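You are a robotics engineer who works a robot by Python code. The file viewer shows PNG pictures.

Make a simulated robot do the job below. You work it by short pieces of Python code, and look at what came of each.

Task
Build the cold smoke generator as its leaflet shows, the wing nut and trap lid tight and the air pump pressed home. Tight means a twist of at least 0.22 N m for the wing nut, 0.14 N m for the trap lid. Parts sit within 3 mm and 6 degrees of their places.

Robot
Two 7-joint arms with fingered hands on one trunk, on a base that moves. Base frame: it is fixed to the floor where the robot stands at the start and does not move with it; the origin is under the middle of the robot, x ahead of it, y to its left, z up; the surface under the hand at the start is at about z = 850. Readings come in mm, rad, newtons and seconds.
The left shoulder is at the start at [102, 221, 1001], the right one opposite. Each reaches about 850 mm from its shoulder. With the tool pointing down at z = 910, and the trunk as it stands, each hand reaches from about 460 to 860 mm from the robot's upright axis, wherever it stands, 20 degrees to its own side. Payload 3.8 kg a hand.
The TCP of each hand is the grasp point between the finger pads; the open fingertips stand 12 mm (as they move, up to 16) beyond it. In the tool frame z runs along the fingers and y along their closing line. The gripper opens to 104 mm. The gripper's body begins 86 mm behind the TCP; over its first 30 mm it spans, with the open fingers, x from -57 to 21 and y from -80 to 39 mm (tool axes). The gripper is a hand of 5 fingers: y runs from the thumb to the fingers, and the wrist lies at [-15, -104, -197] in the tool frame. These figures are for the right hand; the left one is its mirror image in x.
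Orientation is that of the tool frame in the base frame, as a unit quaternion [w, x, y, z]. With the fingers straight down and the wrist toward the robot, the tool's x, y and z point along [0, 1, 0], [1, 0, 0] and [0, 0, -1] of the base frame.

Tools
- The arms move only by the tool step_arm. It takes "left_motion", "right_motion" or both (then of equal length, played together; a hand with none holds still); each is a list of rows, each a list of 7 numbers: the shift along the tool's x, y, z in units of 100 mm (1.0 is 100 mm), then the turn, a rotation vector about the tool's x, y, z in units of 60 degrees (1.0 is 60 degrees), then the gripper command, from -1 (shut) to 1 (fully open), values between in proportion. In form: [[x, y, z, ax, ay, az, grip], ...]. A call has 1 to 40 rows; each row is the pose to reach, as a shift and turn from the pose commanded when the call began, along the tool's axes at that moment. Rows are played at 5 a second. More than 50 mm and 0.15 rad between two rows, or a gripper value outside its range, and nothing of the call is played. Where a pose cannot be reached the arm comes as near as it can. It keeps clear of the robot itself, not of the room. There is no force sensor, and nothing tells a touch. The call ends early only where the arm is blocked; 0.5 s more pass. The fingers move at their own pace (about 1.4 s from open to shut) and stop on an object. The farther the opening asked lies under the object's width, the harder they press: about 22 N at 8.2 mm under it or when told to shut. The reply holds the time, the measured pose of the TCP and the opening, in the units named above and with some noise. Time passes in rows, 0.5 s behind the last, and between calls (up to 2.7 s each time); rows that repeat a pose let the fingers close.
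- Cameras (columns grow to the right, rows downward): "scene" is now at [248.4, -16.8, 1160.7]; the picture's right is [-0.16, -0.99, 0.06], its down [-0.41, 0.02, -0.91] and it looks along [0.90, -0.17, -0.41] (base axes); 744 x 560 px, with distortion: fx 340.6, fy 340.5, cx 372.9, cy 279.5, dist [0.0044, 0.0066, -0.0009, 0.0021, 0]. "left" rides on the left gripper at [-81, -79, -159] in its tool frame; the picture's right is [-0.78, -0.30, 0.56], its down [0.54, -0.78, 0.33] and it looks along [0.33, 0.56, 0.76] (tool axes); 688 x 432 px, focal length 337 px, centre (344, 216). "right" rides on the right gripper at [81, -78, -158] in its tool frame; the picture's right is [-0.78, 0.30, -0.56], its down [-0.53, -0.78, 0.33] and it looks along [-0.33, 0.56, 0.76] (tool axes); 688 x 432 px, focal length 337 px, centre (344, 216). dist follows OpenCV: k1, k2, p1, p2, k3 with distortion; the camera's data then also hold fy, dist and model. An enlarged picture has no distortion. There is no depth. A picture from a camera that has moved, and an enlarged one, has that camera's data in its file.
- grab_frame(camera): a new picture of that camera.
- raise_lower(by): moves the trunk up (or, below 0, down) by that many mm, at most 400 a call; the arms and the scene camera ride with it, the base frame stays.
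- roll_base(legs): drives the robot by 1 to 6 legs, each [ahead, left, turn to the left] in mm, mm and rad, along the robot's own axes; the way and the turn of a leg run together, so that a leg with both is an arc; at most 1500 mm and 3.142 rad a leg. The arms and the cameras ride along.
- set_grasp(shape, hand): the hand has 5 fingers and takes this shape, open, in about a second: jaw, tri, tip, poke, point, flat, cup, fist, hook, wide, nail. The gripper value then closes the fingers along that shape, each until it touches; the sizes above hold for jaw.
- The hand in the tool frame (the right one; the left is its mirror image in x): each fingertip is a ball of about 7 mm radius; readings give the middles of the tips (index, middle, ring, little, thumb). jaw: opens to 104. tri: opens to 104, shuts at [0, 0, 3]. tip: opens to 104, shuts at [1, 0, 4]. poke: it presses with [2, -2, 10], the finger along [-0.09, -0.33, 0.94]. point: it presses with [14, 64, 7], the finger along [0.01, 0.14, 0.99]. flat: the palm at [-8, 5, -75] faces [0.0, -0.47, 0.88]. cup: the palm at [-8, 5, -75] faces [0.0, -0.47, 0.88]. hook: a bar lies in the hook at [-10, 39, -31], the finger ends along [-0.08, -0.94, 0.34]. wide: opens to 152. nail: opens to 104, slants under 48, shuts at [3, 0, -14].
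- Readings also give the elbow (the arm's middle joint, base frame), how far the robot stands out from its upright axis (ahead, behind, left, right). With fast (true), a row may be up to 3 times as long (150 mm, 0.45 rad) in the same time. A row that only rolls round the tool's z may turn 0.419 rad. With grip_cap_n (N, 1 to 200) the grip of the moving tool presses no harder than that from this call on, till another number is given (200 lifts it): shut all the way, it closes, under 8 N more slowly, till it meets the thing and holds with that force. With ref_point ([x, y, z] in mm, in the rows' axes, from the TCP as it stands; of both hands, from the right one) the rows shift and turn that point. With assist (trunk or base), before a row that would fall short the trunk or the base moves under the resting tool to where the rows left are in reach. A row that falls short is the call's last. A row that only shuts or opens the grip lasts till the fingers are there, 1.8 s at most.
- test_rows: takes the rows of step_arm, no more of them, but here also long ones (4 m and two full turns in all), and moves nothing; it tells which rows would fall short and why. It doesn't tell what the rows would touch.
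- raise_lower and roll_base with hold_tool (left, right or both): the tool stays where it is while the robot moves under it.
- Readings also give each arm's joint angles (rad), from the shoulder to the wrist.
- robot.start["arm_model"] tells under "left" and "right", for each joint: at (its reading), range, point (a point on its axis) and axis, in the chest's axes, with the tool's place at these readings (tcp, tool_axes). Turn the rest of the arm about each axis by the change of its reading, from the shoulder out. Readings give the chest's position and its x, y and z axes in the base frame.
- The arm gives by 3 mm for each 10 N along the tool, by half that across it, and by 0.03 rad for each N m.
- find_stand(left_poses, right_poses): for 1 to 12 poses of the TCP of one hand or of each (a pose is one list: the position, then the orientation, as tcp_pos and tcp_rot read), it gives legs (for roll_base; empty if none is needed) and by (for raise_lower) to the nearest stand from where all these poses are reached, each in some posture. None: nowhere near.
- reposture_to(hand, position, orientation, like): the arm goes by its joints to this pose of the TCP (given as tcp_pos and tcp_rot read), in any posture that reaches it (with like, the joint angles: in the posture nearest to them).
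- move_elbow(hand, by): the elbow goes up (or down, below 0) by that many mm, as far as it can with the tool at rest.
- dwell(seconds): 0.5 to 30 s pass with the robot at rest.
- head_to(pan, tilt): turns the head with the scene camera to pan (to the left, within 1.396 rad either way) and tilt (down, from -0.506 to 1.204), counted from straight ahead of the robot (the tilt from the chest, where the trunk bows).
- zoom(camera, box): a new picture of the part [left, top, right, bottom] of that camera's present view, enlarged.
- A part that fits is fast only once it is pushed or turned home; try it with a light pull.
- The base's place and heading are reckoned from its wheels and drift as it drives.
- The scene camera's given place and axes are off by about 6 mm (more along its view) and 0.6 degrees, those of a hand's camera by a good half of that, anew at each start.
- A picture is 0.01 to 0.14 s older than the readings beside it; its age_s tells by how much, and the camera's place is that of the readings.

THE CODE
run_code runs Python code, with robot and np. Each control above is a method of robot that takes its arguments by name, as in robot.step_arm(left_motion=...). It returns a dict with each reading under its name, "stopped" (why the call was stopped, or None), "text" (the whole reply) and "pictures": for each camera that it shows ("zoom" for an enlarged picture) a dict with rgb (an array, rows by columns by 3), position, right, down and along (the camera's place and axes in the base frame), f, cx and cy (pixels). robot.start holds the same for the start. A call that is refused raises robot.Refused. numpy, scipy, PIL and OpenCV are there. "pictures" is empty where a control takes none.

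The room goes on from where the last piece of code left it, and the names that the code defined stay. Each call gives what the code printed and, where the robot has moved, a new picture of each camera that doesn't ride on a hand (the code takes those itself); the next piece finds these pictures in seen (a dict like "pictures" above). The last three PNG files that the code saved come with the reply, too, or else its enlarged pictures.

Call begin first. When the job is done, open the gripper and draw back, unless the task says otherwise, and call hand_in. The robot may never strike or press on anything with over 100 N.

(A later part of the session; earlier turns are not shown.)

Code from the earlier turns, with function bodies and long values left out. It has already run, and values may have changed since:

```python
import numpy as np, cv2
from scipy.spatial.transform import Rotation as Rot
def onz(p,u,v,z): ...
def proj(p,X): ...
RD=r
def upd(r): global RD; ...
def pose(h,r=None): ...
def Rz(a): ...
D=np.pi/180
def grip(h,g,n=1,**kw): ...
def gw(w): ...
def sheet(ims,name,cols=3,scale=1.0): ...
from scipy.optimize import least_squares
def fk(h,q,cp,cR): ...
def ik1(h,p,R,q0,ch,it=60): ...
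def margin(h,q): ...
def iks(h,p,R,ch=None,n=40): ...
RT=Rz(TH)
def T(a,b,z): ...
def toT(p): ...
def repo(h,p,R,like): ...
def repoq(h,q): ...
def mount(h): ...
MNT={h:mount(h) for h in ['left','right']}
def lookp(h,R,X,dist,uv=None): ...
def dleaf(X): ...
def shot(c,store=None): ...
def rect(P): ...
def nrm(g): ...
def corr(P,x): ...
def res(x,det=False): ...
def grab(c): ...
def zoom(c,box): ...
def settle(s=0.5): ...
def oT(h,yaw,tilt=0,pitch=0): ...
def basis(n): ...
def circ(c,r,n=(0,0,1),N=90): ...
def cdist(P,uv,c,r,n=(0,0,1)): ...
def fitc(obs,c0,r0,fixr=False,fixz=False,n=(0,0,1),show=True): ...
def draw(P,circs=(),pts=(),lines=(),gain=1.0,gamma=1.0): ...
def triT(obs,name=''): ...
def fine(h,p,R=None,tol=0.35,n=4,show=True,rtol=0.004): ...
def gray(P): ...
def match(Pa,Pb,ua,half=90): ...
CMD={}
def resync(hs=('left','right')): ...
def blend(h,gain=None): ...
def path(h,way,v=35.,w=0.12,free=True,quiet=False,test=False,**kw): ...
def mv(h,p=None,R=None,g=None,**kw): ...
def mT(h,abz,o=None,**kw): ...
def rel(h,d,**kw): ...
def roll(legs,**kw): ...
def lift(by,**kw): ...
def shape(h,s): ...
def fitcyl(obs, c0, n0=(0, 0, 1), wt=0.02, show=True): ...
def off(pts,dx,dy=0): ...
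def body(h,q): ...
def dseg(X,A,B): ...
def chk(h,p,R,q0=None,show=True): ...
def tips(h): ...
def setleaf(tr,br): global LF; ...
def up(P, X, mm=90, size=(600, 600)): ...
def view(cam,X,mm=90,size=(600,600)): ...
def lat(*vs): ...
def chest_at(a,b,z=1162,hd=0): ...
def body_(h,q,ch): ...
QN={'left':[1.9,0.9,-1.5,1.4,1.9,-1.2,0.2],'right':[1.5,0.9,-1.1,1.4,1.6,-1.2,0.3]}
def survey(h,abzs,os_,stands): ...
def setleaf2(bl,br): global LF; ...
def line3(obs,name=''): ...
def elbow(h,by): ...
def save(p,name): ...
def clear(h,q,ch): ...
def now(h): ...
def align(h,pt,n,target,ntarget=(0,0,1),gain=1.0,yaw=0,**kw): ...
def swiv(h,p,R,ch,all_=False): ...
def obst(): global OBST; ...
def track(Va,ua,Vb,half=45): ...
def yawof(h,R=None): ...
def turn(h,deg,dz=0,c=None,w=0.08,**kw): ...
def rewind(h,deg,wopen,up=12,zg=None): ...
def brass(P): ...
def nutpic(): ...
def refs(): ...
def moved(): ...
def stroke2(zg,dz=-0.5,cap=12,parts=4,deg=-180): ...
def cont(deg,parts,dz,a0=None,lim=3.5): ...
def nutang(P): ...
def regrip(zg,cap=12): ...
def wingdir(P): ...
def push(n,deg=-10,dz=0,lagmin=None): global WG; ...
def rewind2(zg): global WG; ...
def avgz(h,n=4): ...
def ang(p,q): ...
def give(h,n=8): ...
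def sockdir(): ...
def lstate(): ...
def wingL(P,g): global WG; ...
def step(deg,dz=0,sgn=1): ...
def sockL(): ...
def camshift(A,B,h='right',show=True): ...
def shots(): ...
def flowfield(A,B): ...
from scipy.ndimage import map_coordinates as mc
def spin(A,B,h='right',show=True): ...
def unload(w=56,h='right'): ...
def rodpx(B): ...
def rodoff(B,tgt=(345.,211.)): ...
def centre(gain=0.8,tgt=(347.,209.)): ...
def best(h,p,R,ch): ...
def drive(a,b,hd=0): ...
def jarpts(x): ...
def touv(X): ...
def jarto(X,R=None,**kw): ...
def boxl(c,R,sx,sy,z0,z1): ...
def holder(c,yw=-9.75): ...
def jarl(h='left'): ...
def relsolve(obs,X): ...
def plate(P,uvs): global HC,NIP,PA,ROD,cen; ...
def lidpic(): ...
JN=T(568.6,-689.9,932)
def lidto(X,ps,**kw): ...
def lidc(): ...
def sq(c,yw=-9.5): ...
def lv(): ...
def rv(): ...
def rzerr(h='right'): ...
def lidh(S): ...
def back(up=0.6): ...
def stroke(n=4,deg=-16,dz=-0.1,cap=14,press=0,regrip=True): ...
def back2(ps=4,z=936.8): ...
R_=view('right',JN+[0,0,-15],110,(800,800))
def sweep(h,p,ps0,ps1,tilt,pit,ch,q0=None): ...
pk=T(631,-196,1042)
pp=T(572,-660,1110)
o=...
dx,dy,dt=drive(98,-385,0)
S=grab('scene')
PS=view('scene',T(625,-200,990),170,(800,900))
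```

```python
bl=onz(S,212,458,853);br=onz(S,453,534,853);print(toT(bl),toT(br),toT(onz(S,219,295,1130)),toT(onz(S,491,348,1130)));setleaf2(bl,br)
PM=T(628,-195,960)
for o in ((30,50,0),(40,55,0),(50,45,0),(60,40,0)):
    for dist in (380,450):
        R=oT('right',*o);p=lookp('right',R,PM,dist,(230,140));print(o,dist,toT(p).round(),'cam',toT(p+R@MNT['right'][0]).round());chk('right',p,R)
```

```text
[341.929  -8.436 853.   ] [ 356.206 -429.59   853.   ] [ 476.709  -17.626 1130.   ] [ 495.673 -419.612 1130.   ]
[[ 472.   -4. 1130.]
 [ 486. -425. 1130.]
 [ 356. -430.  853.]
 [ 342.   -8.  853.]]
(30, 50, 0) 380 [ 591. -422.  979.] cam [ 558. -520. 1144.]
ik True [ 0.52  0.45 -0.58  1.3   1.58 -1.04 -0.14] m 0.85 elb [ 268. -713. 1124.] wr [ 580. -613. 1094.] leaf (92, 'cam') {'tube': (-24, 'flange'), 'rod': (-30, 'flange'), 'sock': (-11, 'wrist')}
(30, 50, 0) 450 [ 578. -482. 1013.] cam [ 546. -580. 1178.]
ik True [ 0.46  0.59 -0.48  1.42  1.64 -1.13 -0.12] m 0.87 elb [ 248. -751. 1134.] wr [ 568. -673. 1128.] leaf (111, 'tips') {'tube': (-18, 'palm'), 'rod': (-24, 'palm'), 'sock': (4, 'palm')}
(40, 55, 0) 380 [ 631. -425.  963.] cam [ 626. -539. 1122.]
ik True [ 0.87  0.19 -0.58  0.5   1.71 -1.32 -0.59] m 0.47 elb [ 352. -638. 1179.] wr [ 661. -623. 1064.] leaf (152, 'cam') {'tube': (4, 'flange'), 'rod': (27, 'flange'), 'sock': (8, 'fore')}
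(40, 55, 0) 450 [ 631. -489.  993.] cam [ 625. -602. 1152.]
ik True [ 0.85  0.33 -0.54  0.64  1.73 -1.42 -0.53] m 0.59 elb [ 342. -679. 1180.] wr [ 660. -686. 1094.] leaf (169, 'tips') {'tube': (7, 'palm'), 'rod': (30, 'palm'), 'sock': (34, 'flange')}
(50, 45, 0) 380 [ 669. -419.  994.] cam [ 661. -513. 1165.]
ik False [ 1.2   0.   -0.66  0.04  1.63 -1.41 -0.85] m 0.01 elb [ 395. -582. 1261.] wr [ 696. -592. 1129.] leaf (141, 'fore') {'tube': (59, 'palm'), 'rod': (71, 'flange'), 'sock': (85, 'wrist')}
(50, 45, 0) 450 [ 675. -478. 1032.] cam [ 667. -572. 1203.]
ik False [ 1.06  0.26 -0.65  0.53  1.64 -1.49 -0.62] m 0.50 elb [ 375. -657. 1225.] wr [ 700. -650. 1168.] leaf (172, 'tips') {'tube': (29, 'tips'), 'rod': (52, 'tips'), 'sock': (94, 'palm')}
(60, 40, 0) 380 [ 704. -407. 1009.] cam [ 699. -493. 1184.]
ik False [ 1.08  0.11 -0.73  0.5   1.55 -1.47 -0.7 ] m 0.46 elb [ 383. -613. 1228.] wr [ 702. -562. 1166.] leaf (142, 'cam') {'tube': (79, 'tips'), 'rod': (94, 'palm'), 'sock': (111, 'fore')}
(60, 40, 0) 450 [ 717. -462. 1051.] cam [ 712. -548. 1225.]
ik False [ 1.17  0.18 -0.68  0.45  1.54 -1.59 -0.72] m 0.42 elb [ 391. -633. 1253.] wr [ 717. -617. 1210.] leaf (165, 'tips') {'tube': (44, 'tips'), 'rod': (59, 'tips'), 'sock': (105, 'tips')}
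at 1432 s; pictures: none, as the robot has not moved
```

```python
shape('left','tri');grip('left',gw(44))
mT('left',(660,-130,1330),(-70,0,15));now('left')
mT('left',(690,-90,1180),(-115,0,28));now('left')
F1=grab('left');P1=view('left',T(628,-195,950),230,(700,1000))
mT('left',(680,-170,1160),(-175,0,28));now('left')
F2=grab('left');P2=view('left',T(628,-195,970),200,(700,1000))
sheet([draw(F1),draw(F2)],'a.png',2,1);sheet([draw(P1,gamma=0.7),draw(P2,gamma=0.7)],'b.png',2,1)
```

```text
left w 43.8 [[-9.0, 29.8, 4.7], [8.8, 30.4, 3.9], [24.2, -7.0, -56.1], [36.8, -8.9, -62.1], [-0.2, -30.8, 3.0]] [679.5, 86.6, 1431.1]
left T [ 659.5 -130.1 1329.4] err [-0.5 -0.1 -0.6] rerr [ 5.  3. -0.] w 44.1 elb [ 385.  -40. 1368.] q [ 1.53  0.48 -0.68  0.95  1.28 -1.98 -0.82]
   clear ((186, 'elbow'), (479, 'tips', 'tube'))
left T [ 687.1  -92.7 1181. ] err [-2.9 -2.7  1. ] rerr [-2. -1. -5.] w 44.1 elb [ 384.  -44. 1333.] q [ 1.4   0.48 -0.97  0.84  1.26 -1.87 -1.72]
   clear ((154, 'elbow'), (415, 'palm', 'tube'))
left T [ 680.  -171.7 1161.6] err [-0.  -1.7  1.6] rerr [-4.  2. -0.] w 44.1 elb [ 385.  -46. 1332.] q [ 1.43  0.48 -1.2   1.05  1.4  -1.89 -2.5 ]
   clear ((131, 'palm'), (356, 'palm', 'tube'))
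at 1442 s; pictures: scene, a.png, b.png
```

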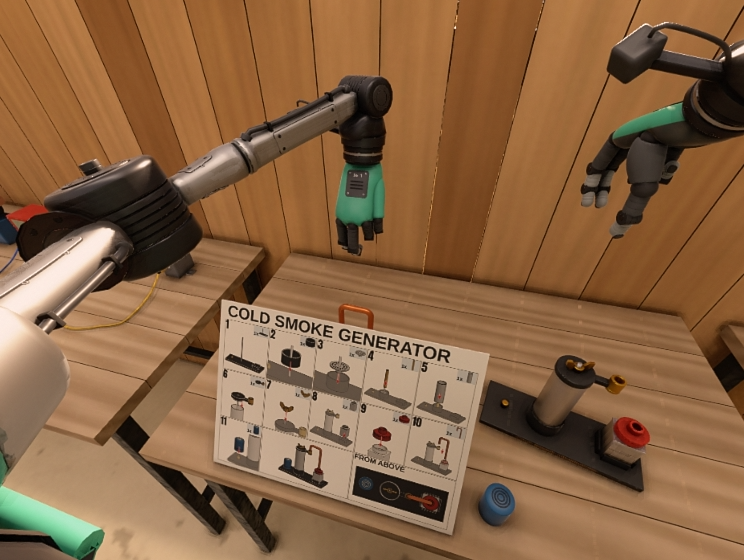

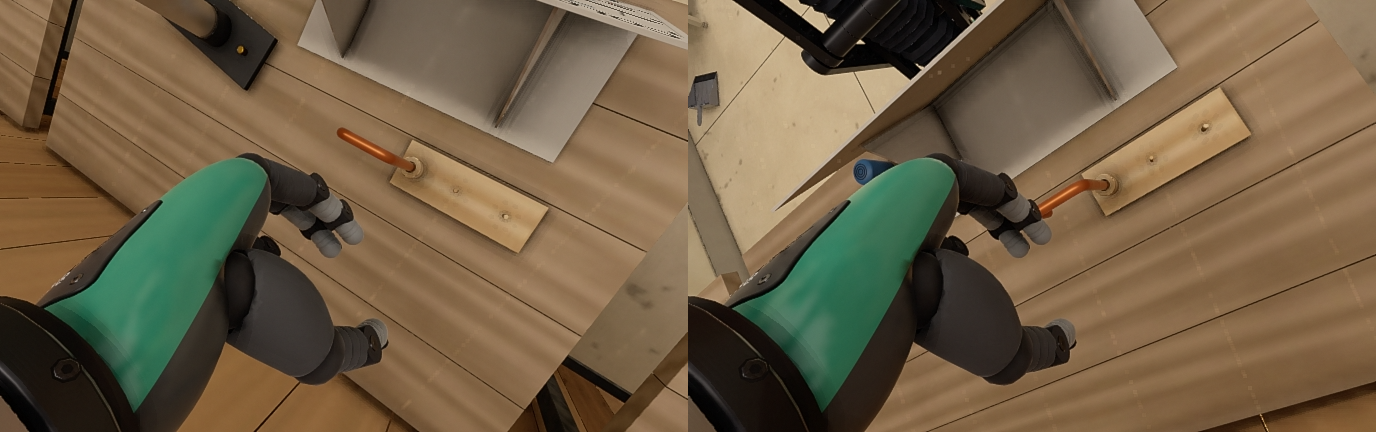

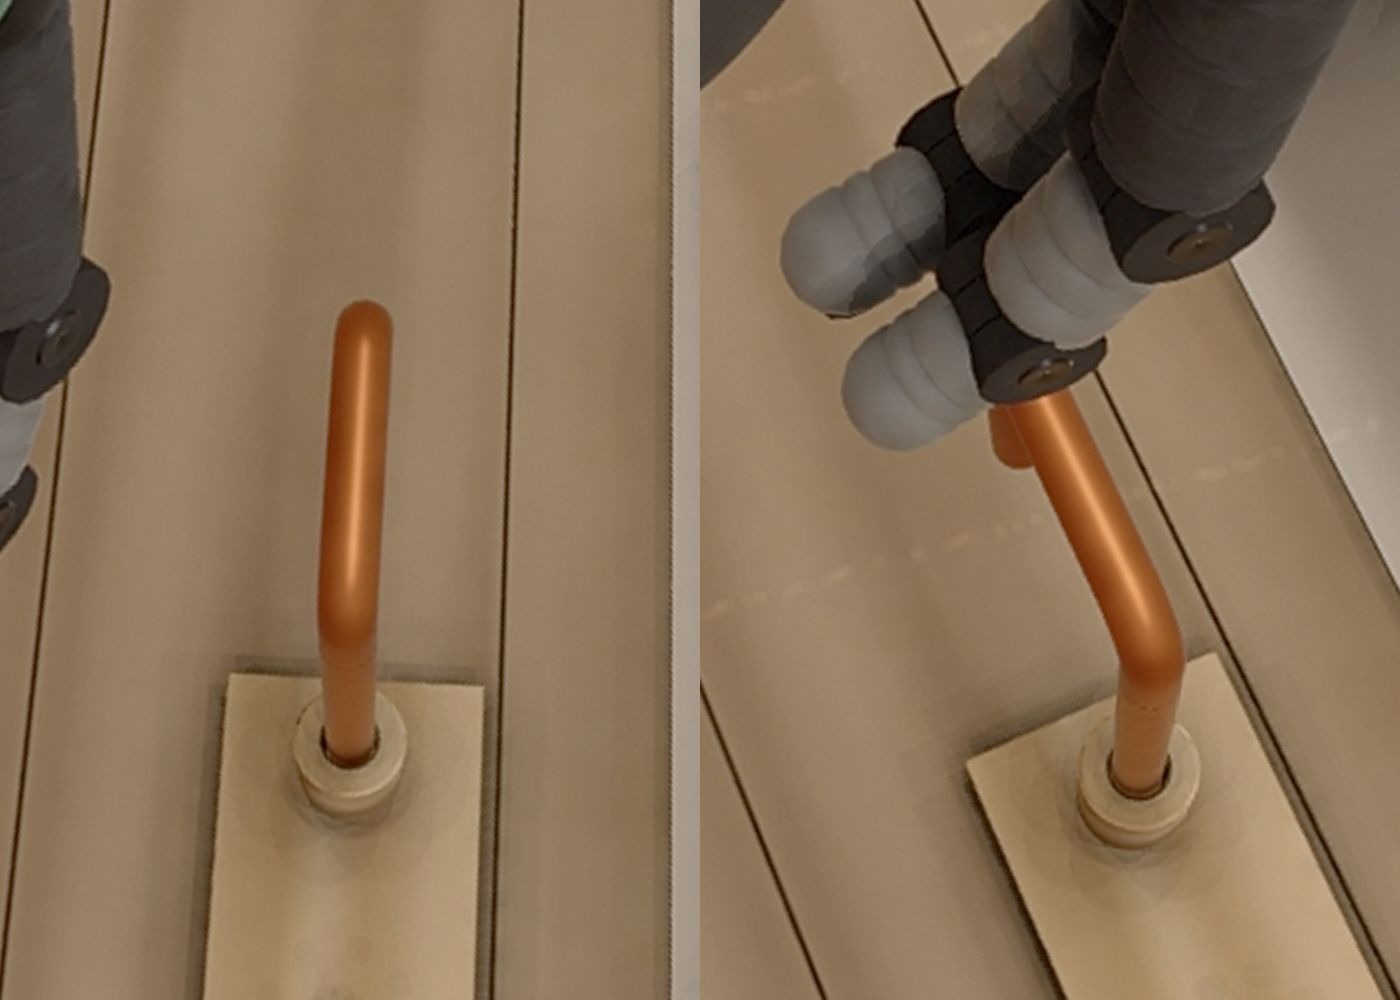

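```python
def copper(P,thr=0.5):
    r=cv2.GaussianBlur(P['rgb'].astype(np.float32),(0,0),1.0)
    m=((r[...,0]-r[...,1])/(r[...,0]+r[...,1]+4)>0.21)&((r[...,1]-r[...,2])/(r[...,1]+r[...,2]+4)>0.12)&(r[...,0]>35)
    m=cv2.morphologyEx(m.astype(np.uint8),cv2.MORPH_OPEN,np.ones((5,5)));m=cv2.morphologyEx(m,cv2.MORPH_CLOSE,np.ones((13,13)))
    return m
def contour(m,step=8,minarea=1500):
    cs,_=cv2.findContours(m,cv2.RETR_EXTERNAL,cv2.CHAIN_APPROX_NONE);cs=[c[:,0][::step] for c in cs if cv2.contourArea(c)>minarea]
    c=np.vstack(cs).astype(float);H,W=m.shape;return c[(c[:,0]>3)&(c[:,0]<W-4)&(c[:,1]>3)&(c[:,1]<H-4)]
def uline(s,Ll,Ls,rb=14,ds=1.0):
    # origin: middle of the bar; x from the long leg to the short one; z up
    t=np.linspace(0,np.pi/2,24)
    A=np.c_[np.full(200,-s/2),np.zeros(200),np.linspace(-Ll,-rb,200)]
    B=np.c_[-s/2+rb-rb*np.cos(t),0*t,-rb+rb*np.sin(t)]
    C=np.c_[np.linspace(-s/2+rb,s/2-rb,50),np.zeros(50),np.zeros(50)]
    E=np.c_[s/2-rb+rb*np.sin(t),0*t,-rb+rb*np.cos(t)]
    F=np.c_[np.full(90,s/2),np.zeros(90),np.linspace(-rb,-Ls,90)]
    return np.vstack([A,B,C,E,F])
def rays(P,uv):
    d=np.c_[(uv[:,0]-P['cx'])/P['f'],(uv[:,1]-P['cy'])/P['f'],np.ones(len(uv))]@np.c_[P['right'],P['down'],P['along']].T;return d/np.linalg.norm(d,axis=1)[:,None]
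def raydist(o,d,X):
    V=X-o;t=d@V.T;return np.sqrt(np.maximum((V**2).sum(1)[None]-t**2,0).min(1))
def pframe(x): return T(*x[:3]),RT@Rot.from_rotvec([x[4]*D,x[5]*D,0]).as_matrix()@Rz(x[3]*D)
def fitpipe(obs,x0,free=range(6),sig=1.5):
    # x: a,b,z,yaw,tilt about a,tilt about b,span,radius,bend,Ll,Ls
    x0=np.array(x0,float);free=list(free);Dd=[(P['position'],rays(P,uv)) for P,uv in obs];n=len(obs)
    def un(y): x=x0.copy();x[free]=y[:len(free)];return x,y[len(free):].reshape(n,3)
    def f(y):
        x,of=un(y);c,R=pframe(x);X=uline(x[6],x[9],x[10],x[8])@R.T+c
        return np.r_[np.concatenate([raydist(o+of[i],d,X)-x[7] for i,(o,d) in enumerate(Dd)]),of.ravel()*0.5/sig]
    y=np.r_[x0[free],np.zeros(3*n)]
    for fs in (3,0.8,0.25): y=least_squares(f,y,loss='cauchy',f_scale=fs,x_scale=1.0,diff_step=None,jac=lambda y:np.stack([(f(y+e*0.05)-f(y-e*0.05))/0.1 for e in np.eye(len(y))],1),max_nfev=25).x
    x,of=un(y);r=f(y)[:-3*n];print('pipe',x.round(2),'inl %.2f'%np.mean(np.abs(r)<0.4),'off',toT(of).round(1).tolist());return x,of
def pdraw(P,x,uv=None,of=0,gamma=0.7):
    c,R=pframe(x);X=uline(x[6],x[9],x[10],x[8])@R.T+c-of
    im=np.array(draw(P,gamma=gamma)).copy()
    for u,v in proj(P,X[::6]): cv2.circle(im,(int(u),int(v)),2,(0,255,0),-1)
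    if uv is not None:
        for u,v in uv: cv2.circle(im,(int(u),int(v)),1,(0,200,255),-1)
    return im
obs=[(P,contour(copper(P))) for P in (PS,P1,P2)]
PX,of=fitpipe(obs,[628,-197,1040,-90,0,0,63,6,14,170,80],free=range(9))
print(type(draw(PS)))
sheet([pdraw(P,PX,uv,of[i]) for i,(P,uv) in enumerate(obs)],'a.png',3,0.7)
```

```text
pipe [ 626.54 -188.86 1016.7   -88.06    1.66    0.29   70.68    5.71   12.01  170.     80.  ] inl 0.75 off [[20.7, 8.7, -22.9], [0.4, 0.0, -0.3], [-1.1, -1.9, 0.3]]
<class 'numpy.ndarray'>
at 1442 s; pictures: a.png
```

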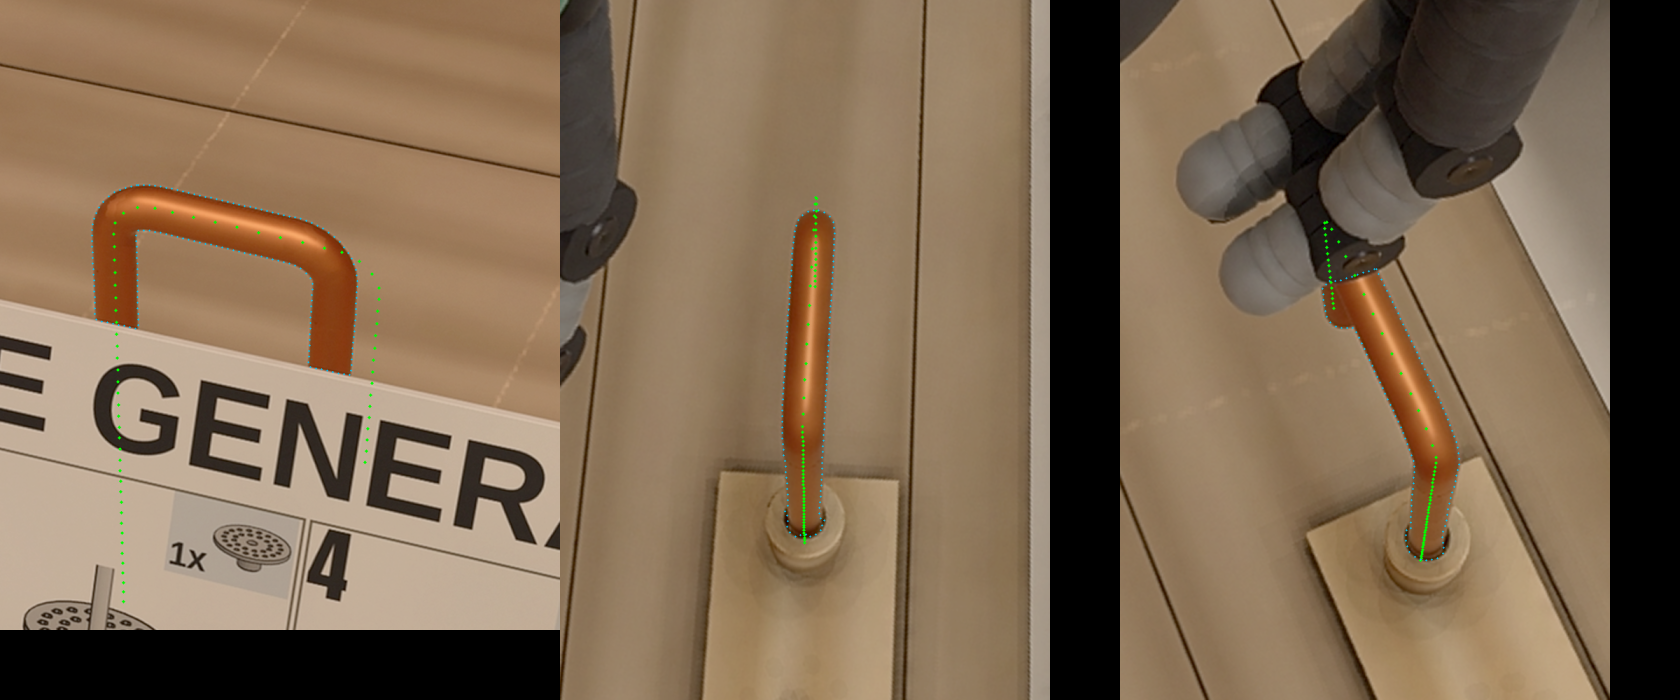

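```python
def fitpipe(obs,x0,free=range(6),sig=1.5,show=True):
    x0=np.array(x0,float);free=list(free);Dd=[(P['position'],rays(P,uv)) for P,uv in obs];n=len(obs)
    def un(y): x=x0.copy();x[free]=y[:len(free)];return x,y[len(free):].reshape(n,3)
    def raw(y):
        x,of=un(y);c,R=pframe(x);X=uline(x[6],x[9],x[10],x[8])@R.T+c
        return np.concatenate([raydist(o+of[i],d,X)-x[7] for i,(o,d) in enumerate(Dd)]),of.ravel()
    y=np.r_[x0[free],np.zeros(3*n)]
    for fs,sg in ((8,0.1),(3,0.1),(0.8,sig),(0.25,sig)):
        def f(y):
            r,of=raw(y);return np.r_[np.sign(r)*fs*np.sqrt(np.log1p((r/fs)**2)),of*0.5/sg]
        y=least_squares(f,y,jac=lambda y:np.stack([(f(y+e*0.05)-f(y-e*0.05))/0.1 for e in np.eye(len(y))],1),max_nfev=20).x
    x,of=un(y);r=raw(y)[0]
    if show: print('pipe',x.round(2),'inl %.2f'%np.mean(np.abs(r)<0.4),'off',toT(of).round(1).tolist())
    return x,of
PX,of=fitpipe(obs,[626,-188,1012,-88,0,0,62,5.8,12,150,70],free=range(9))
sheet([pdraw(P,PX,uv,of[i]) for i,(P,uv) in enumerate(obs)],'a.png',3,0.7)
triT([(P1,(351,748)),(P2,(441,777))],'rack socket')
```

```text
pipe [ 626.77 -183.63 1014.77  -88.08    1.49    0.32   62.02    5.86   12.27  150.     70.  ] inl 0.82 off [[-0.5, -0.1, -2.2], [0.8, 0.5, 0.8], [-0.3, -0.4, 1.5]]
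Traceback (most recent call last):
  File "code224", line 17, in <module>
    triT([(P1,(351,748)),(P2,(441,777))],'rack socket')
    ~~~~^^^^^^^^^^^^^^^^^^^^^^^^^^^^^^^^^^^^^^^^^^^^^^^
  File "code32", line 3, in triT
    X,e=tri(obs);print(name,toT(X).round(2),np.round(e,2));return X
        ~~~^^^^^
  File "code5", line 24, in tri
    for p,u,v in obs:
        ^^^^^
ValueError: not enough values to unpack (expected 3, got 2)
at 1442 s; pictures: a.png
```

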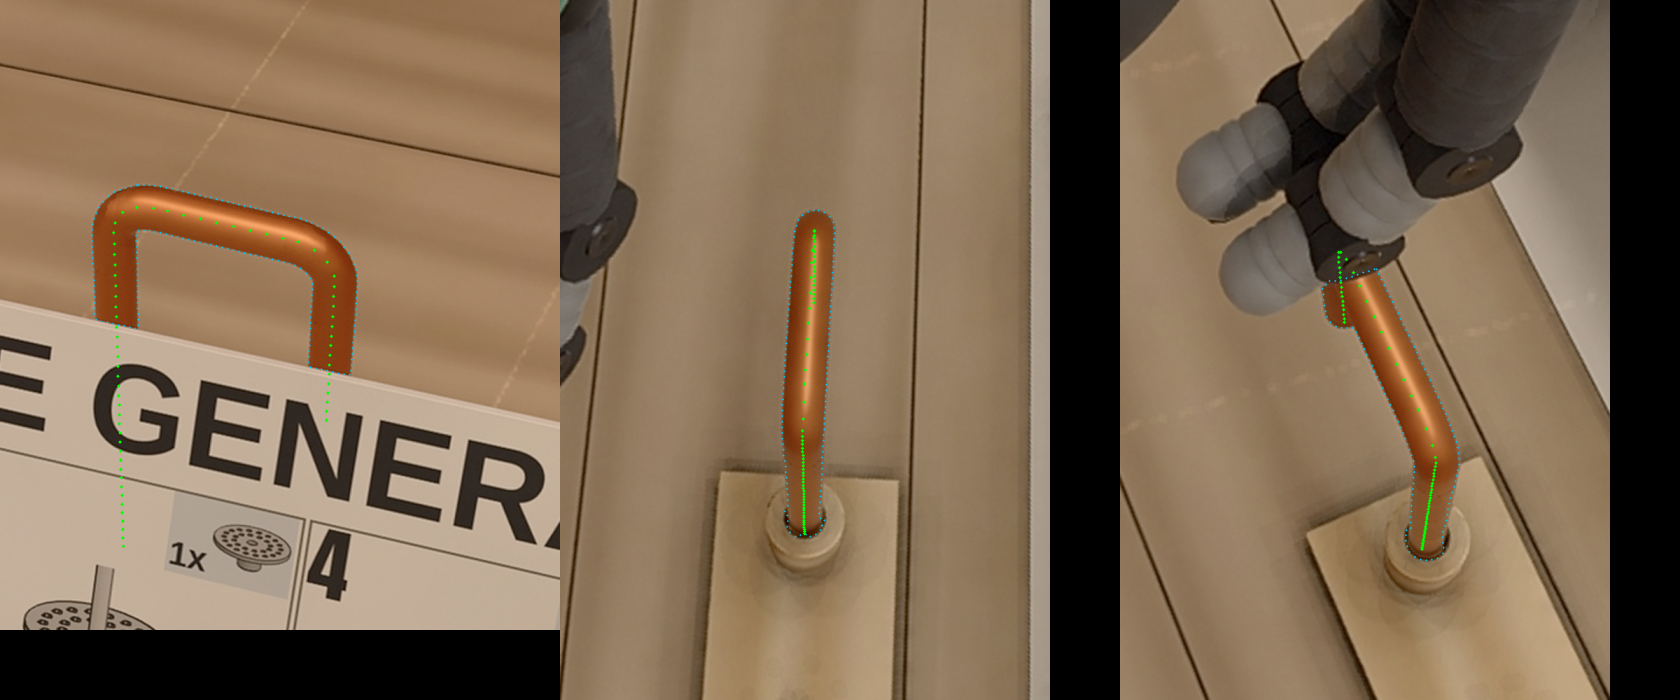

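```python
triT([(P1,351,748),(P2,441,777)],'rack socket')
Rk=oT('left',-178.1,0,28);BT=np.array([0,0,3.2])
bar=T(*PX[:3])
mv('left',bar-Rk@BT+[0,0,70],Rk,v=25);now('left')
mv('left',bar-Rk@BT+[0,0,28],Rk,v=12);now('left')
P3=view('left',bar+[0,0,-10],120,(800,800));S3=view('scene',bar+[0,0,0],120,(800,800))
obs=[(P,contour(copper(P))) for P in (S3,P3)]
PX2,of=fitpipe(obs,PX,free=range(4))
sheet([draw(dict(P,rgb=pdraw(P,PX2,uv,of[i],gamma=1)),gamma=0.7,pts=list(tips('left')[[0,1,4]])) for i,(P,uv) in enumerate(obs)],'a.png',2,1)
```

```text
rack socket [ 624.19 -147.31  891.06] [1.31 1.31]
left T [ 624.4 -184.5 1089.5] err [-0.9 -0.9  1.9] rerr [-1. -6.  7.] w 44.1 elb [ 359.   -7. 1288.] q [ 1.24  0.63 -1.21  1.41  1.39 -1.79 -2.37]
   clear ((53, 'palm'), (316, 'palm', 'tube'))
left T [ 626.  -185.5 1047.6] err [ 0.7 -1.8  2. ] rerr [ 1. -4. -3.] w 44.1 elb [ 354.  -15. 1269.] q [ 1.18  0.62 -1.23  1.37  1.34 -1.72 -2.41]
   clear ((58, 'palm'), (304, 'palm', 'tube'))
pipe [ 627.86 -184.07 1015.23  -88.06    1.49    0.32   62.02    5.86   12.27  150.     70.  ] inl 0.72 off [[0.2, -0.6, -1.4], [-0.2, 0.6, 1.4]]
at 1444 s; pictures: scene, a.png
```

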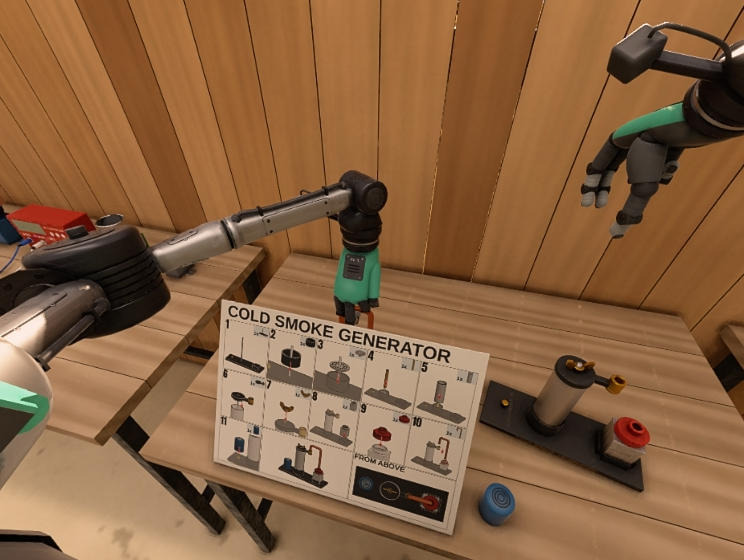

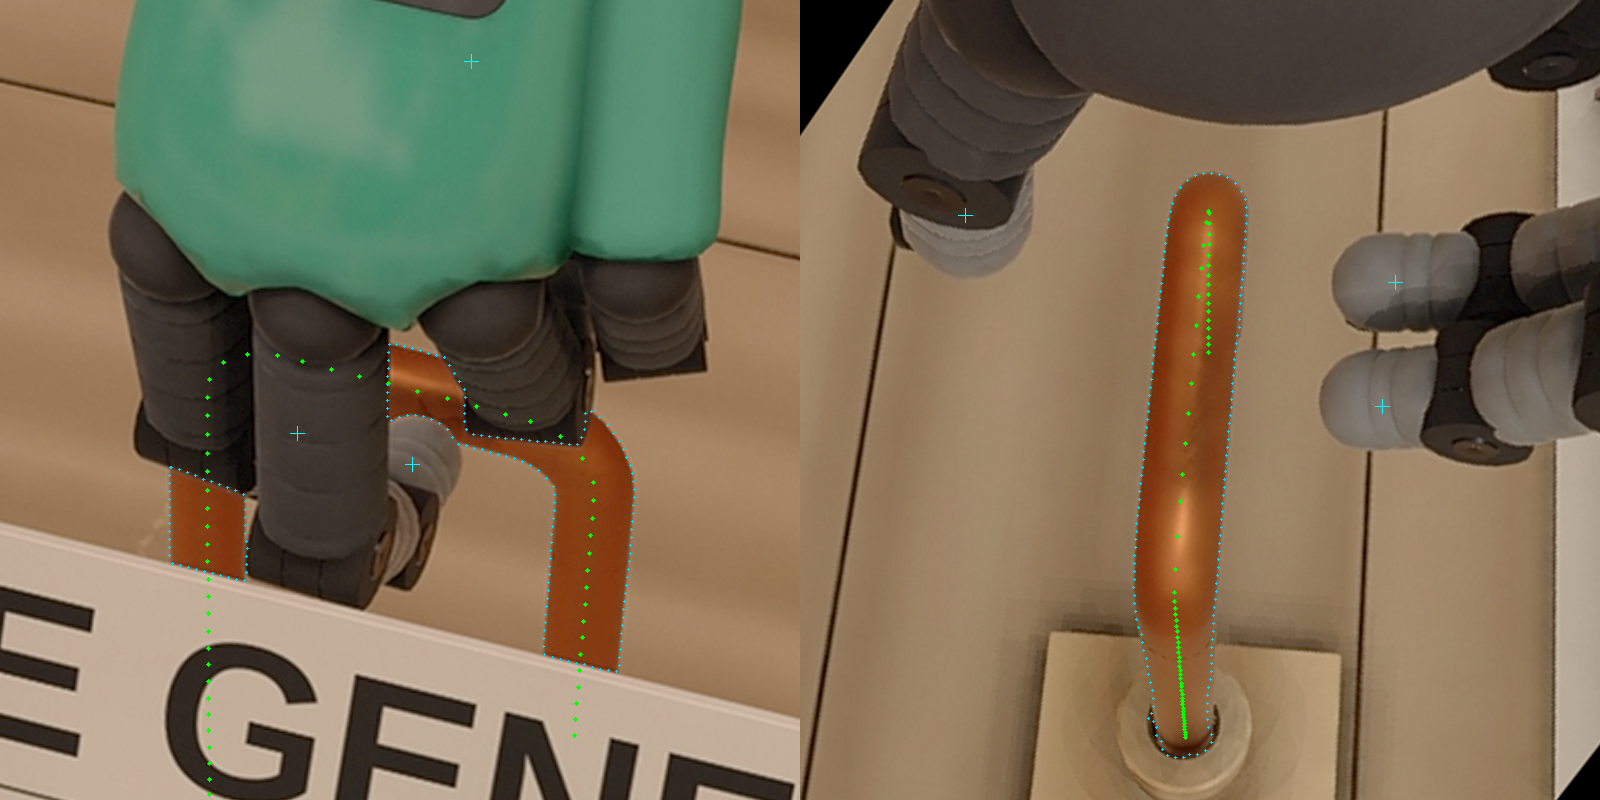

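```python
bar=T(627.6,-183.8,1014.7)
mv('left',bar-Rk@BT+[0,0,-1.0],Rk,v=8,free=False);now('left')
grip('left',gw(22));settle(0.5)
P3=view('left',bar+[0,0,-10],100,(800,800));S3=view('scene',bar+[0,0,0],100,(800,800))
p,R=pose('left');print('bar in tool',(R.T@(bar-p)).round(1),RD['left_fingertips'])
sheet([draw(P,gamma=0.7,pts=list(tips('left')[[0,1,4]])+[bar]) for P in (S3,P3)],'a.png',2,1)
```

```text
left T [ 625.4 -182.4 1017.5] err [-0.7  1.4  1. ] rerr [ 1. -4. -3.] w 44.1 elb [ 351.  -15. 1261.] q [ 1.15  0.61 -1.27  1.33  1.32 -1.65 -2.43]
   clear ((70, 'palm'), (300, 'palm', 'tube'))
left w 22.8 [[-9.3, 16.9, 3.9], [8.4, 18.5, 3.8], [25.4, -6.5, -56.5], [35.7, -9.7, -61.9], [-0.2, -17.5, 2.6]] [651.3, 21.6, 1017.1]
bar in tool [ 1.5 -0.6  3. ] [[-9.3, 16.9, 3.9], [8.4, 18.5, 3.8], [25.4, -6.5, -56.5], [35.7, -9.7, -61.9], [0.2, -18.8, 3.2]]
at 1447 s; pictures: scene, a.png
```

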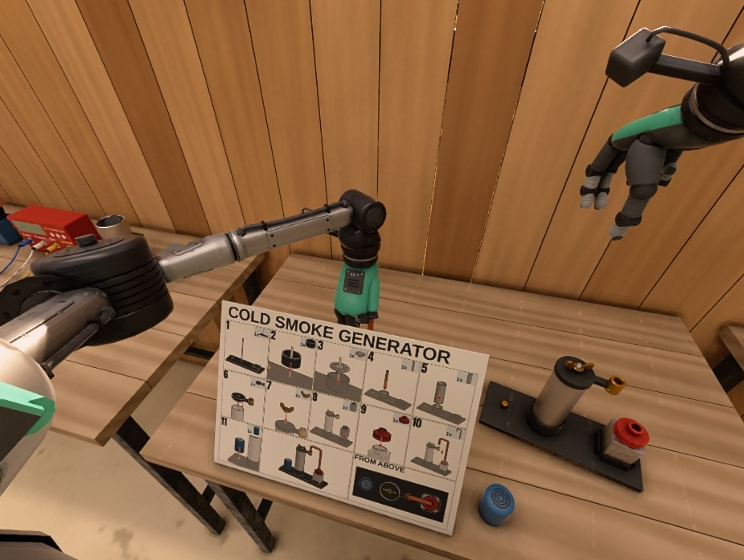

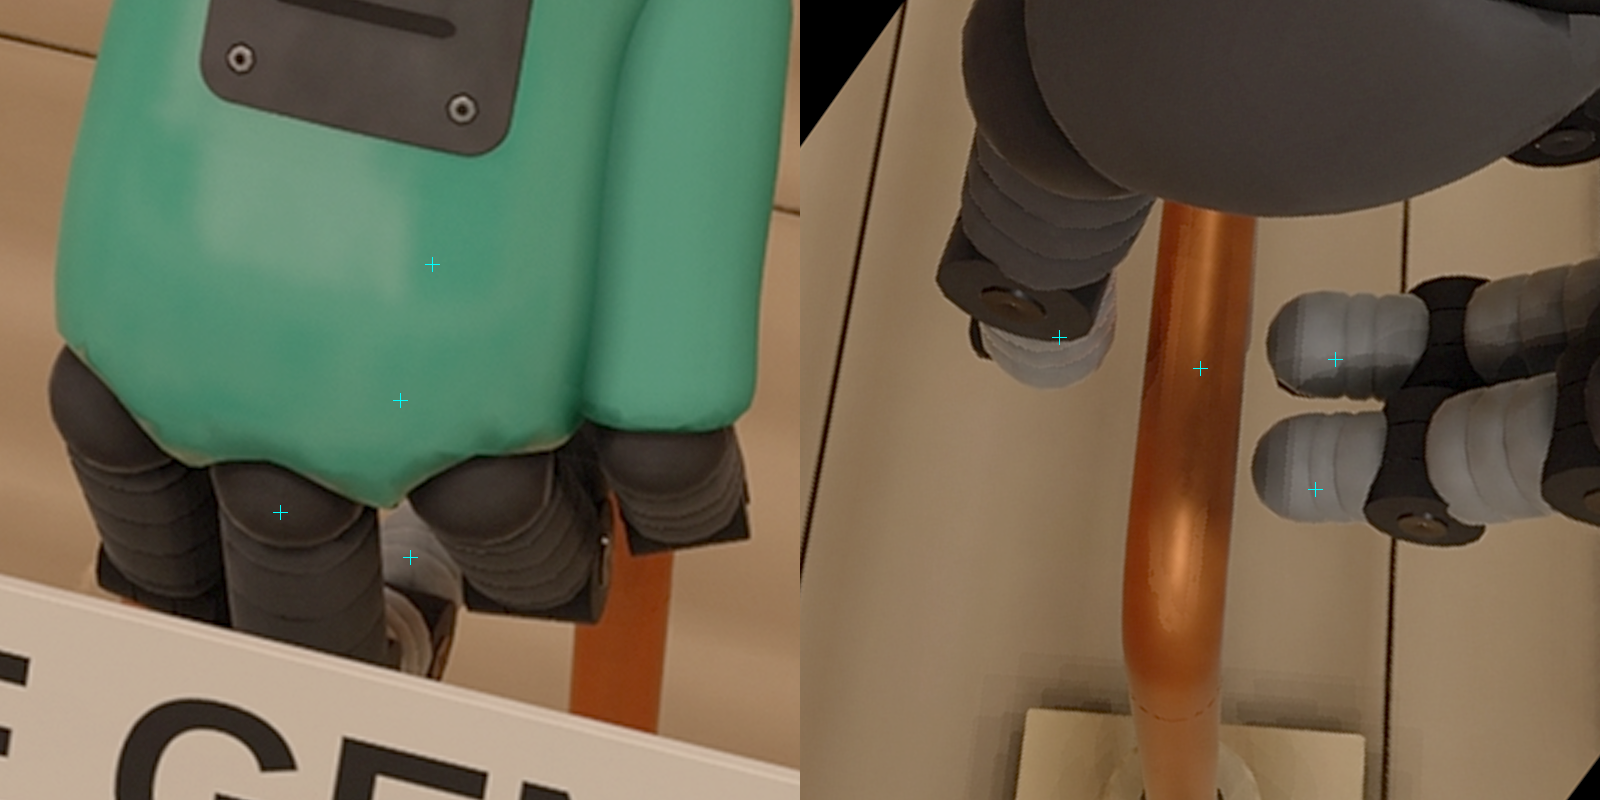

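```python
grip('left',-1,grip_cap_n=16);settle(0.5)
def pv(): return view('left',T(625,-165,950),170,(600,800))
ims=[pv()];print(RD['left_fingertips'],RD['left_gripper_width'])
rel('left',(0,0,12),v=4,free=False);ims.append(pv())
rel('left',(0,0,35),v=6,free=False);ims.append(pv());print(RD['left_fingertips'],RD['left_gripper_width'])
sheet([draw(P,gamma=0.7) for P in ims],'a.png',3,0.85)
```

```text
left w 8.8 [[-8.8, 9.1, 3.5], [9.5, 9.2, 3.0], [24.4, -7.0, -60.7], [35.0, -8.4, -65.7], [0.2, -12.5, 1.8]] [651.6, 19.7, 1017.5]
[[-8.2, 8.8, 3.7], [9.5, 9.2, 3.0], [25.9, -5.9, -63.8], [36.7, -7.3, -69.5], [0.2, -12.5, 1.8]] 8.8
left T [ 625.6 -184.5 1028.4] err [-0.5 -0.6 -0.1] rerr [ 1. -4. -3.] w 8.8 elb [ 355.  -11. 1266.] q [ 1.16  0.61 -1.26  1.35  1.33 -1.67 -2.42]
left T [ 626.6 -183.9 1063.6] err [ 0.5 -0.   0.1] rerr [-2. -4. -3.] w 8.6 elb [ 353.  -11. 1279.] q [ 1.2   0.62 -1.23  1.38  1.36 -1.74 -2.4 ]
[[-8.2, 8.8, 3.7], [9.5, 9.2, 3.0], [24.7, -4.1, -66.0], [37.4, -6.0, -70.4], [0.2, -12.5, 1.8]] 8.6
at 1452 s; pictures: scene, a.png
```

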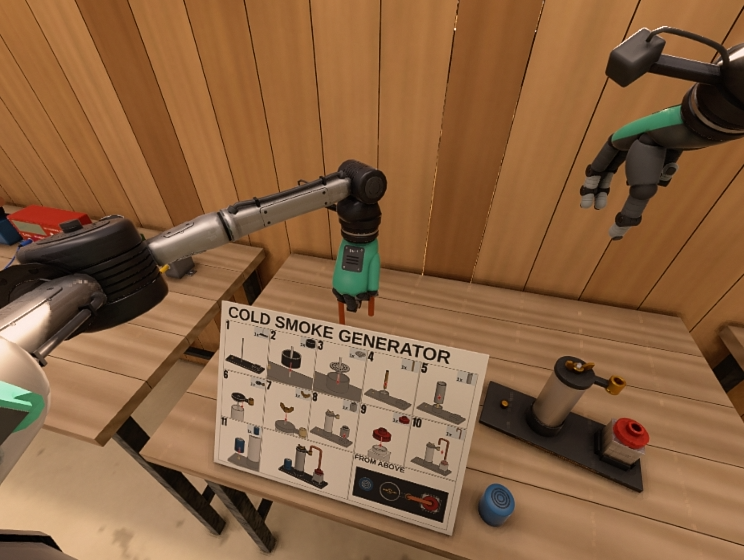

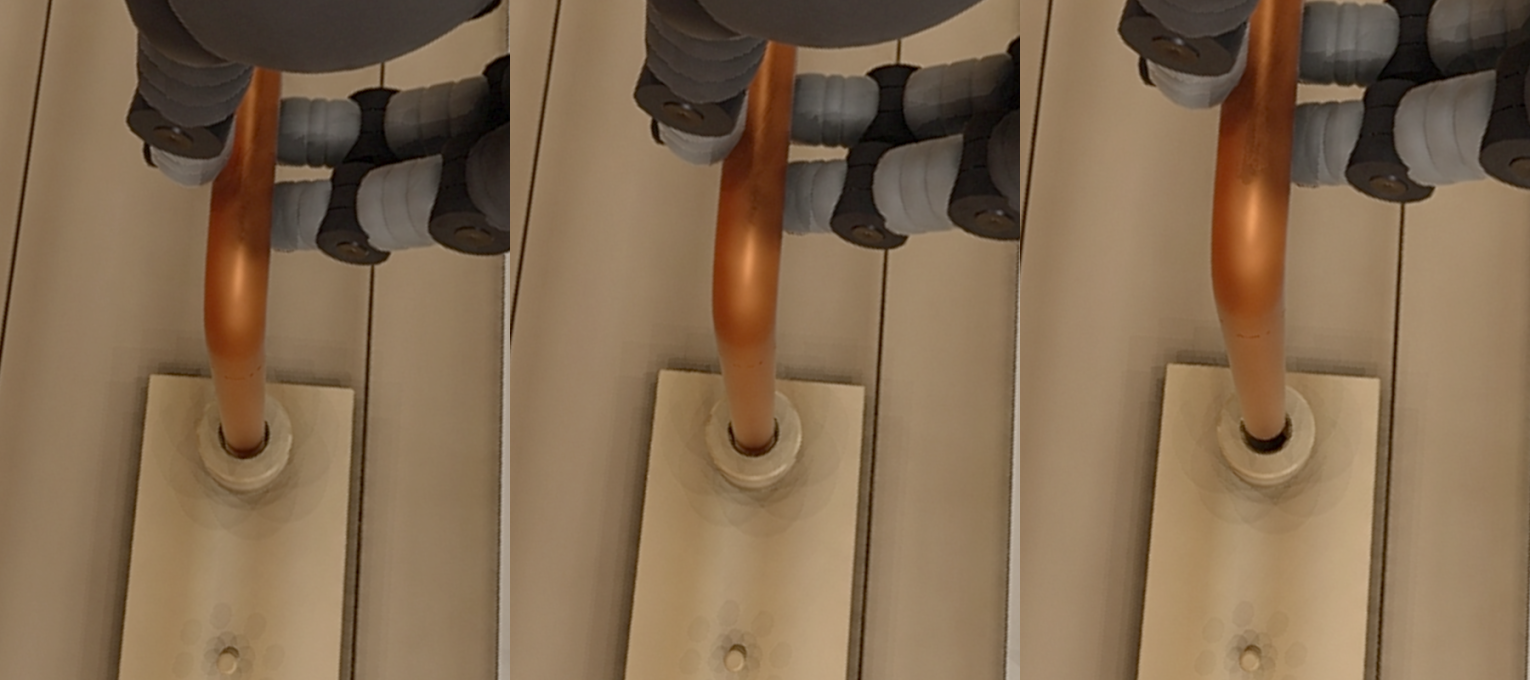

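```python
for p,ps in (((635,-184,1160),-178),((635,-184,1250),-100),((620,-200,1340),-10)): chk('left',T(*p),oT('left',ps,0,28))
mT('left',(640,-184,1170),Rk,v=20);now('left')
mT('left',(630,-190,1250),(-95,0,28),v=20,w=0.1);now('left')
mT('left',(615,-200,1335),(-10,0,28),v=20,w=0.1);now('left')
upd(robot.head_to(pan=0.3,tilt=0.45))
p,R=pose('left');print(RD['left_fingertips'],RD['left_gripper_width'])
S3=view('scene',p+[0,0,-70],220,(600,1000));P3=view('left',p+[0,0,-50],120,(800,1000))
sheet([draw(P,gamma=0.7) for P in (S3,P3)],'a.png',2,1)
```

```text
ik True [ 1.36  0.6  -1.17  1.34  1.44 -1.92 -2.39] m 0.09 elb [ 369.  -18. 1316.] wr [ 635. -199. 1383.] leaf (93, 'palm') {'tube': (346, 'palm'), 'rod': (358, 'palm'), 'sock': (404, 'palm')}
ik True [ 1.47  0.51 -1.03  1.19  1.44 -1.92 -1.09] m 0.09 elb [ 383.  -40. 1348.] wr [ 650. -187. 1473.] leaf (165, 'tips') {'tube': (364, 'tips'), 'rod': (374, 'tips'), 'sock': (421, 'tips')}
ik True [ 1.63  0.5  -1.    1.18  1.3  -2.    0.43] m 0.01 elb [ 382.  -41. 1392.] wr [ 623. -185. 1563.] leaf (212, 'elbow') {'tube': (437, 'tips'), 'rod': (443, 'tips'), 'sock': (488, 'tips')}
left T [ 639.1 -183.9 1171.2] err [-0.9  0.1  1.2] rerr [ 1. -4. -3.] w 8.5 elb [ 371.  -16. 1340.] q [ 1.47  0.61 -1.31  1.32  1.54 -1.86 -2.39]
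   clear ((104, 'palm'), (352, 'palm', 'tube'))
left T [ 630.4 -189.9 1249.5] err [ 0.4  0.1 -0.5] rerr [ 0.  4. -6.] w 8.6 elb [ 382.  -29. 1371.] q [ 1.56  0.55 -1.2   1.22  1.57 -1.82 -0.98]
   clear ((171, 'tips'), (369, 'palm', 'tube'))
left T [ 615.7 -200.3 1336.1] err [ 0.7 -0.3  1.1] rerr [3. 2. 3.] w 6.7 elb [ 369.  -21. 1417.] q [ 1.74  0.58 -1.24  1.24  1.49 -1.87  0.48]
   clear ((234, 'tips'), (439, 'tips', 'tube'))
[[-7.9, 7.5, 4.3], [8.1, 8.7, 3.1], [24.7, -4.1, -66.0], [37.4, -6.0, -70.4], [0.6, -13.0, 3.3]] 6.7
at 1461 s; pictures: scene, a.png
```

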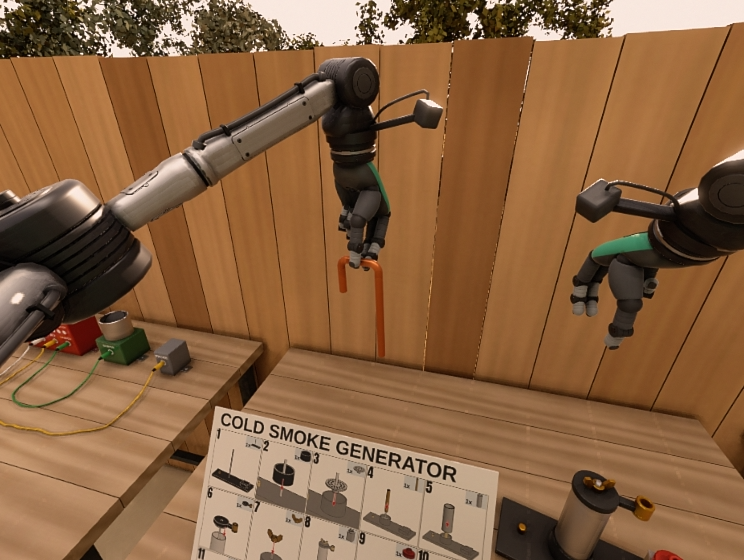

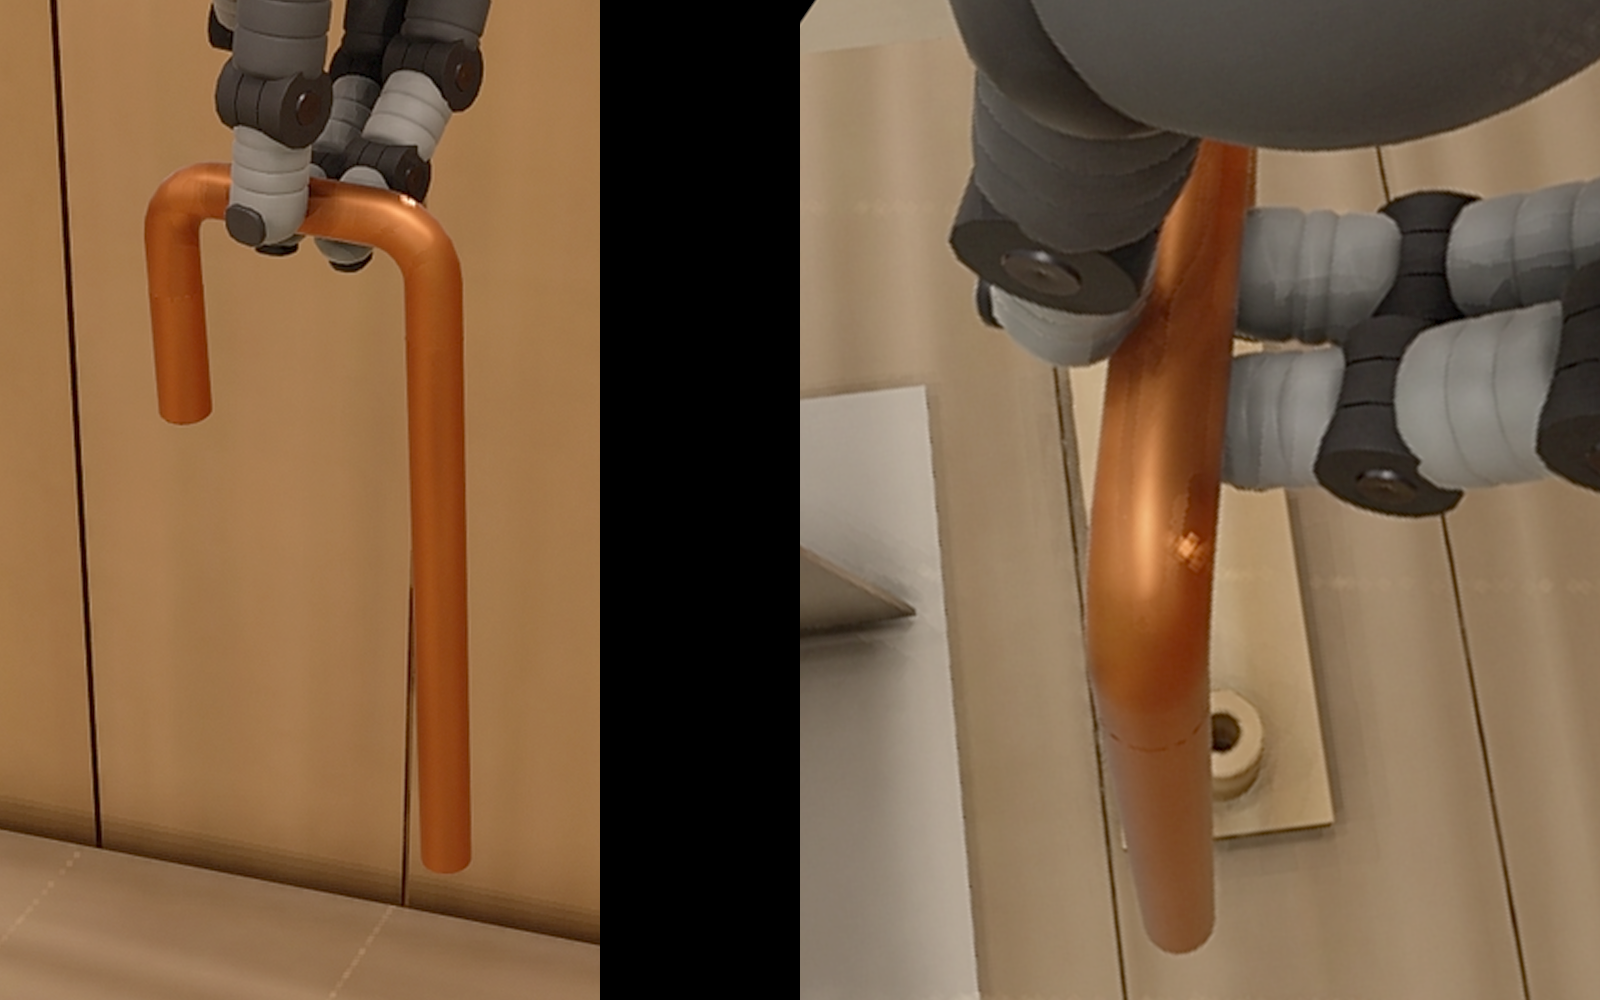

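```python
def pedges(P,x,of=0,win=2.5,skipbar=True):
    c,R=pframe(x);U=uline(x[6],x[9],x[10],x[8]);X=U@R.T+c-of
    keep=np.ones(len(U),bool);keep[:4]=False;keep[-6:]=False
    if skipbar: keep&=~((np.abs(U[:,0])<x[6]/2-x[8]-1)&(U[:,2]>-1))
    tg=np.gradient(X,axis=0);idx=np.nonzero(keep&(np.linalg.norm(tg,axis=1)>1e-3))[0][::3]
    r=cv2.GaussianBlur(P['rgb'].astype(np.float32),(0,0),1.0);l=np.log(r+10);F=np.dstack([3*(l[...,0]-l[...,1]),1.5*(l[...,1]-l[...,2]),0.7*l[...,1]]);cu=l[...,0]-l[...,1]
    out=[];H,W=cu.shape
    for i in idx:
        v=X[i]-P['position'];n=np.cross(v,tg[i]);n/=np.linalg.norm(n)
        for s in (1,-1):
            ts=np.linspace(-win,win,41);uv=proj(P,X[i]+s*np.outer(x[7]+ts,n))
            if uv.min()<2 or uv[:,0].max()>W-3 or uv[:,1].max()>H-3: continue
            pr=np.stack([mc(F[...,k],[uv[:,1],uv[:,0]],order=1) for k in range(3)],1);g=np.linalg.norm(pr[4:]-pr[:-4],axis=1);j=int(np.argmax(g))
            ui=proj(P,(X[i]+s*n*(x[7]-3))[None])[0]
            if 0<j<len(g)-1 and g[j]>0.12 and mc(cu,[[ui[1]],[ui[0]]],order=1)[0]>0.33: out.append(uv[j+2])
    return np.array(out)
def ptips(x):
    c,R=pframe(x);return c+R@np.array([-x[6]/2,0,-x[9]]),c+R@np.array([x[6]/2,0,-x[10]])
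b0=toT(p+R@BT)
m1=np.array([(146,240),(158,410),(200,250),(211,408),(407,300),(463,290),(413,600),(468,600),(421,858),(471,858),(200,165),(400,195),(450,232),(330,178),(380,243)],float)
x,of=fitpipe([(S3,m1),(P3,contour(copper(P3),16))],[*b0,80,-1.5,0,62,5.86,12.3,152,52])
for k in range(2):
    obs=[(P,pedges(P,x,of[i],2.0)) for i,P in enumerate((S3,P3))];x,of=fitpipe(obs,x,free=range(8))
c,Rp_=pframe(x)
def along(P,uv,A,d,of=0):
    r=rays(P,np.array([uv],float))[0];M=np.c_[d,-r];t=np.linalg.lstsq(M,P['position']+of-A,rcond=None)[0];return t[0]
print('Ll',along(S3,(446,860),c+Rp_@[-x[6]/2,0,0],-Rp_[:,2],of[0]),'Ls',along(S3,(185,412),c+Rp_@[x[6]/2,0,0],-Rp_[:,2],of[0]))
print('bar in tool',(R.T@(c-of[1]-p)).round(1))
sheet([pdraw(P,x,uv,of[i]) for i,(P,uv) in enumerate(obs)],'a.png',2,1)
```

```text
pipe [ 614.   -198.89 1335.49   79.94   -3.18   -0.15   62.      5.86   12.3   152.     52.  ] inl 0.57 off [[-0.2, 0.9, -0.6], [0.2, -0.9, 0.6]]
pipe [ 613.28 -200.47 1337.02   79.9    -2.72   -0.42   61.93    5.68   12.3   152.     52.  ] inl 0.82 off [[0.2, -0.1, -0.0], [-0.2, 0.1, 0.0]]
pipe [ 612.84 -200.64 1336.94   81.06   -2.74   -0.41   61.17    5.68   12.3   152.     52.  ] inl 0.83 off [[0.0, -0.2, -0.4], [-0.0, 0.2, 0.4]]
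Ll 158.21359765912564 Ls 54.04962307522807
bar in tool [-1.1 -3.1  0.7]
at 1461 s; pictures: a.png
```

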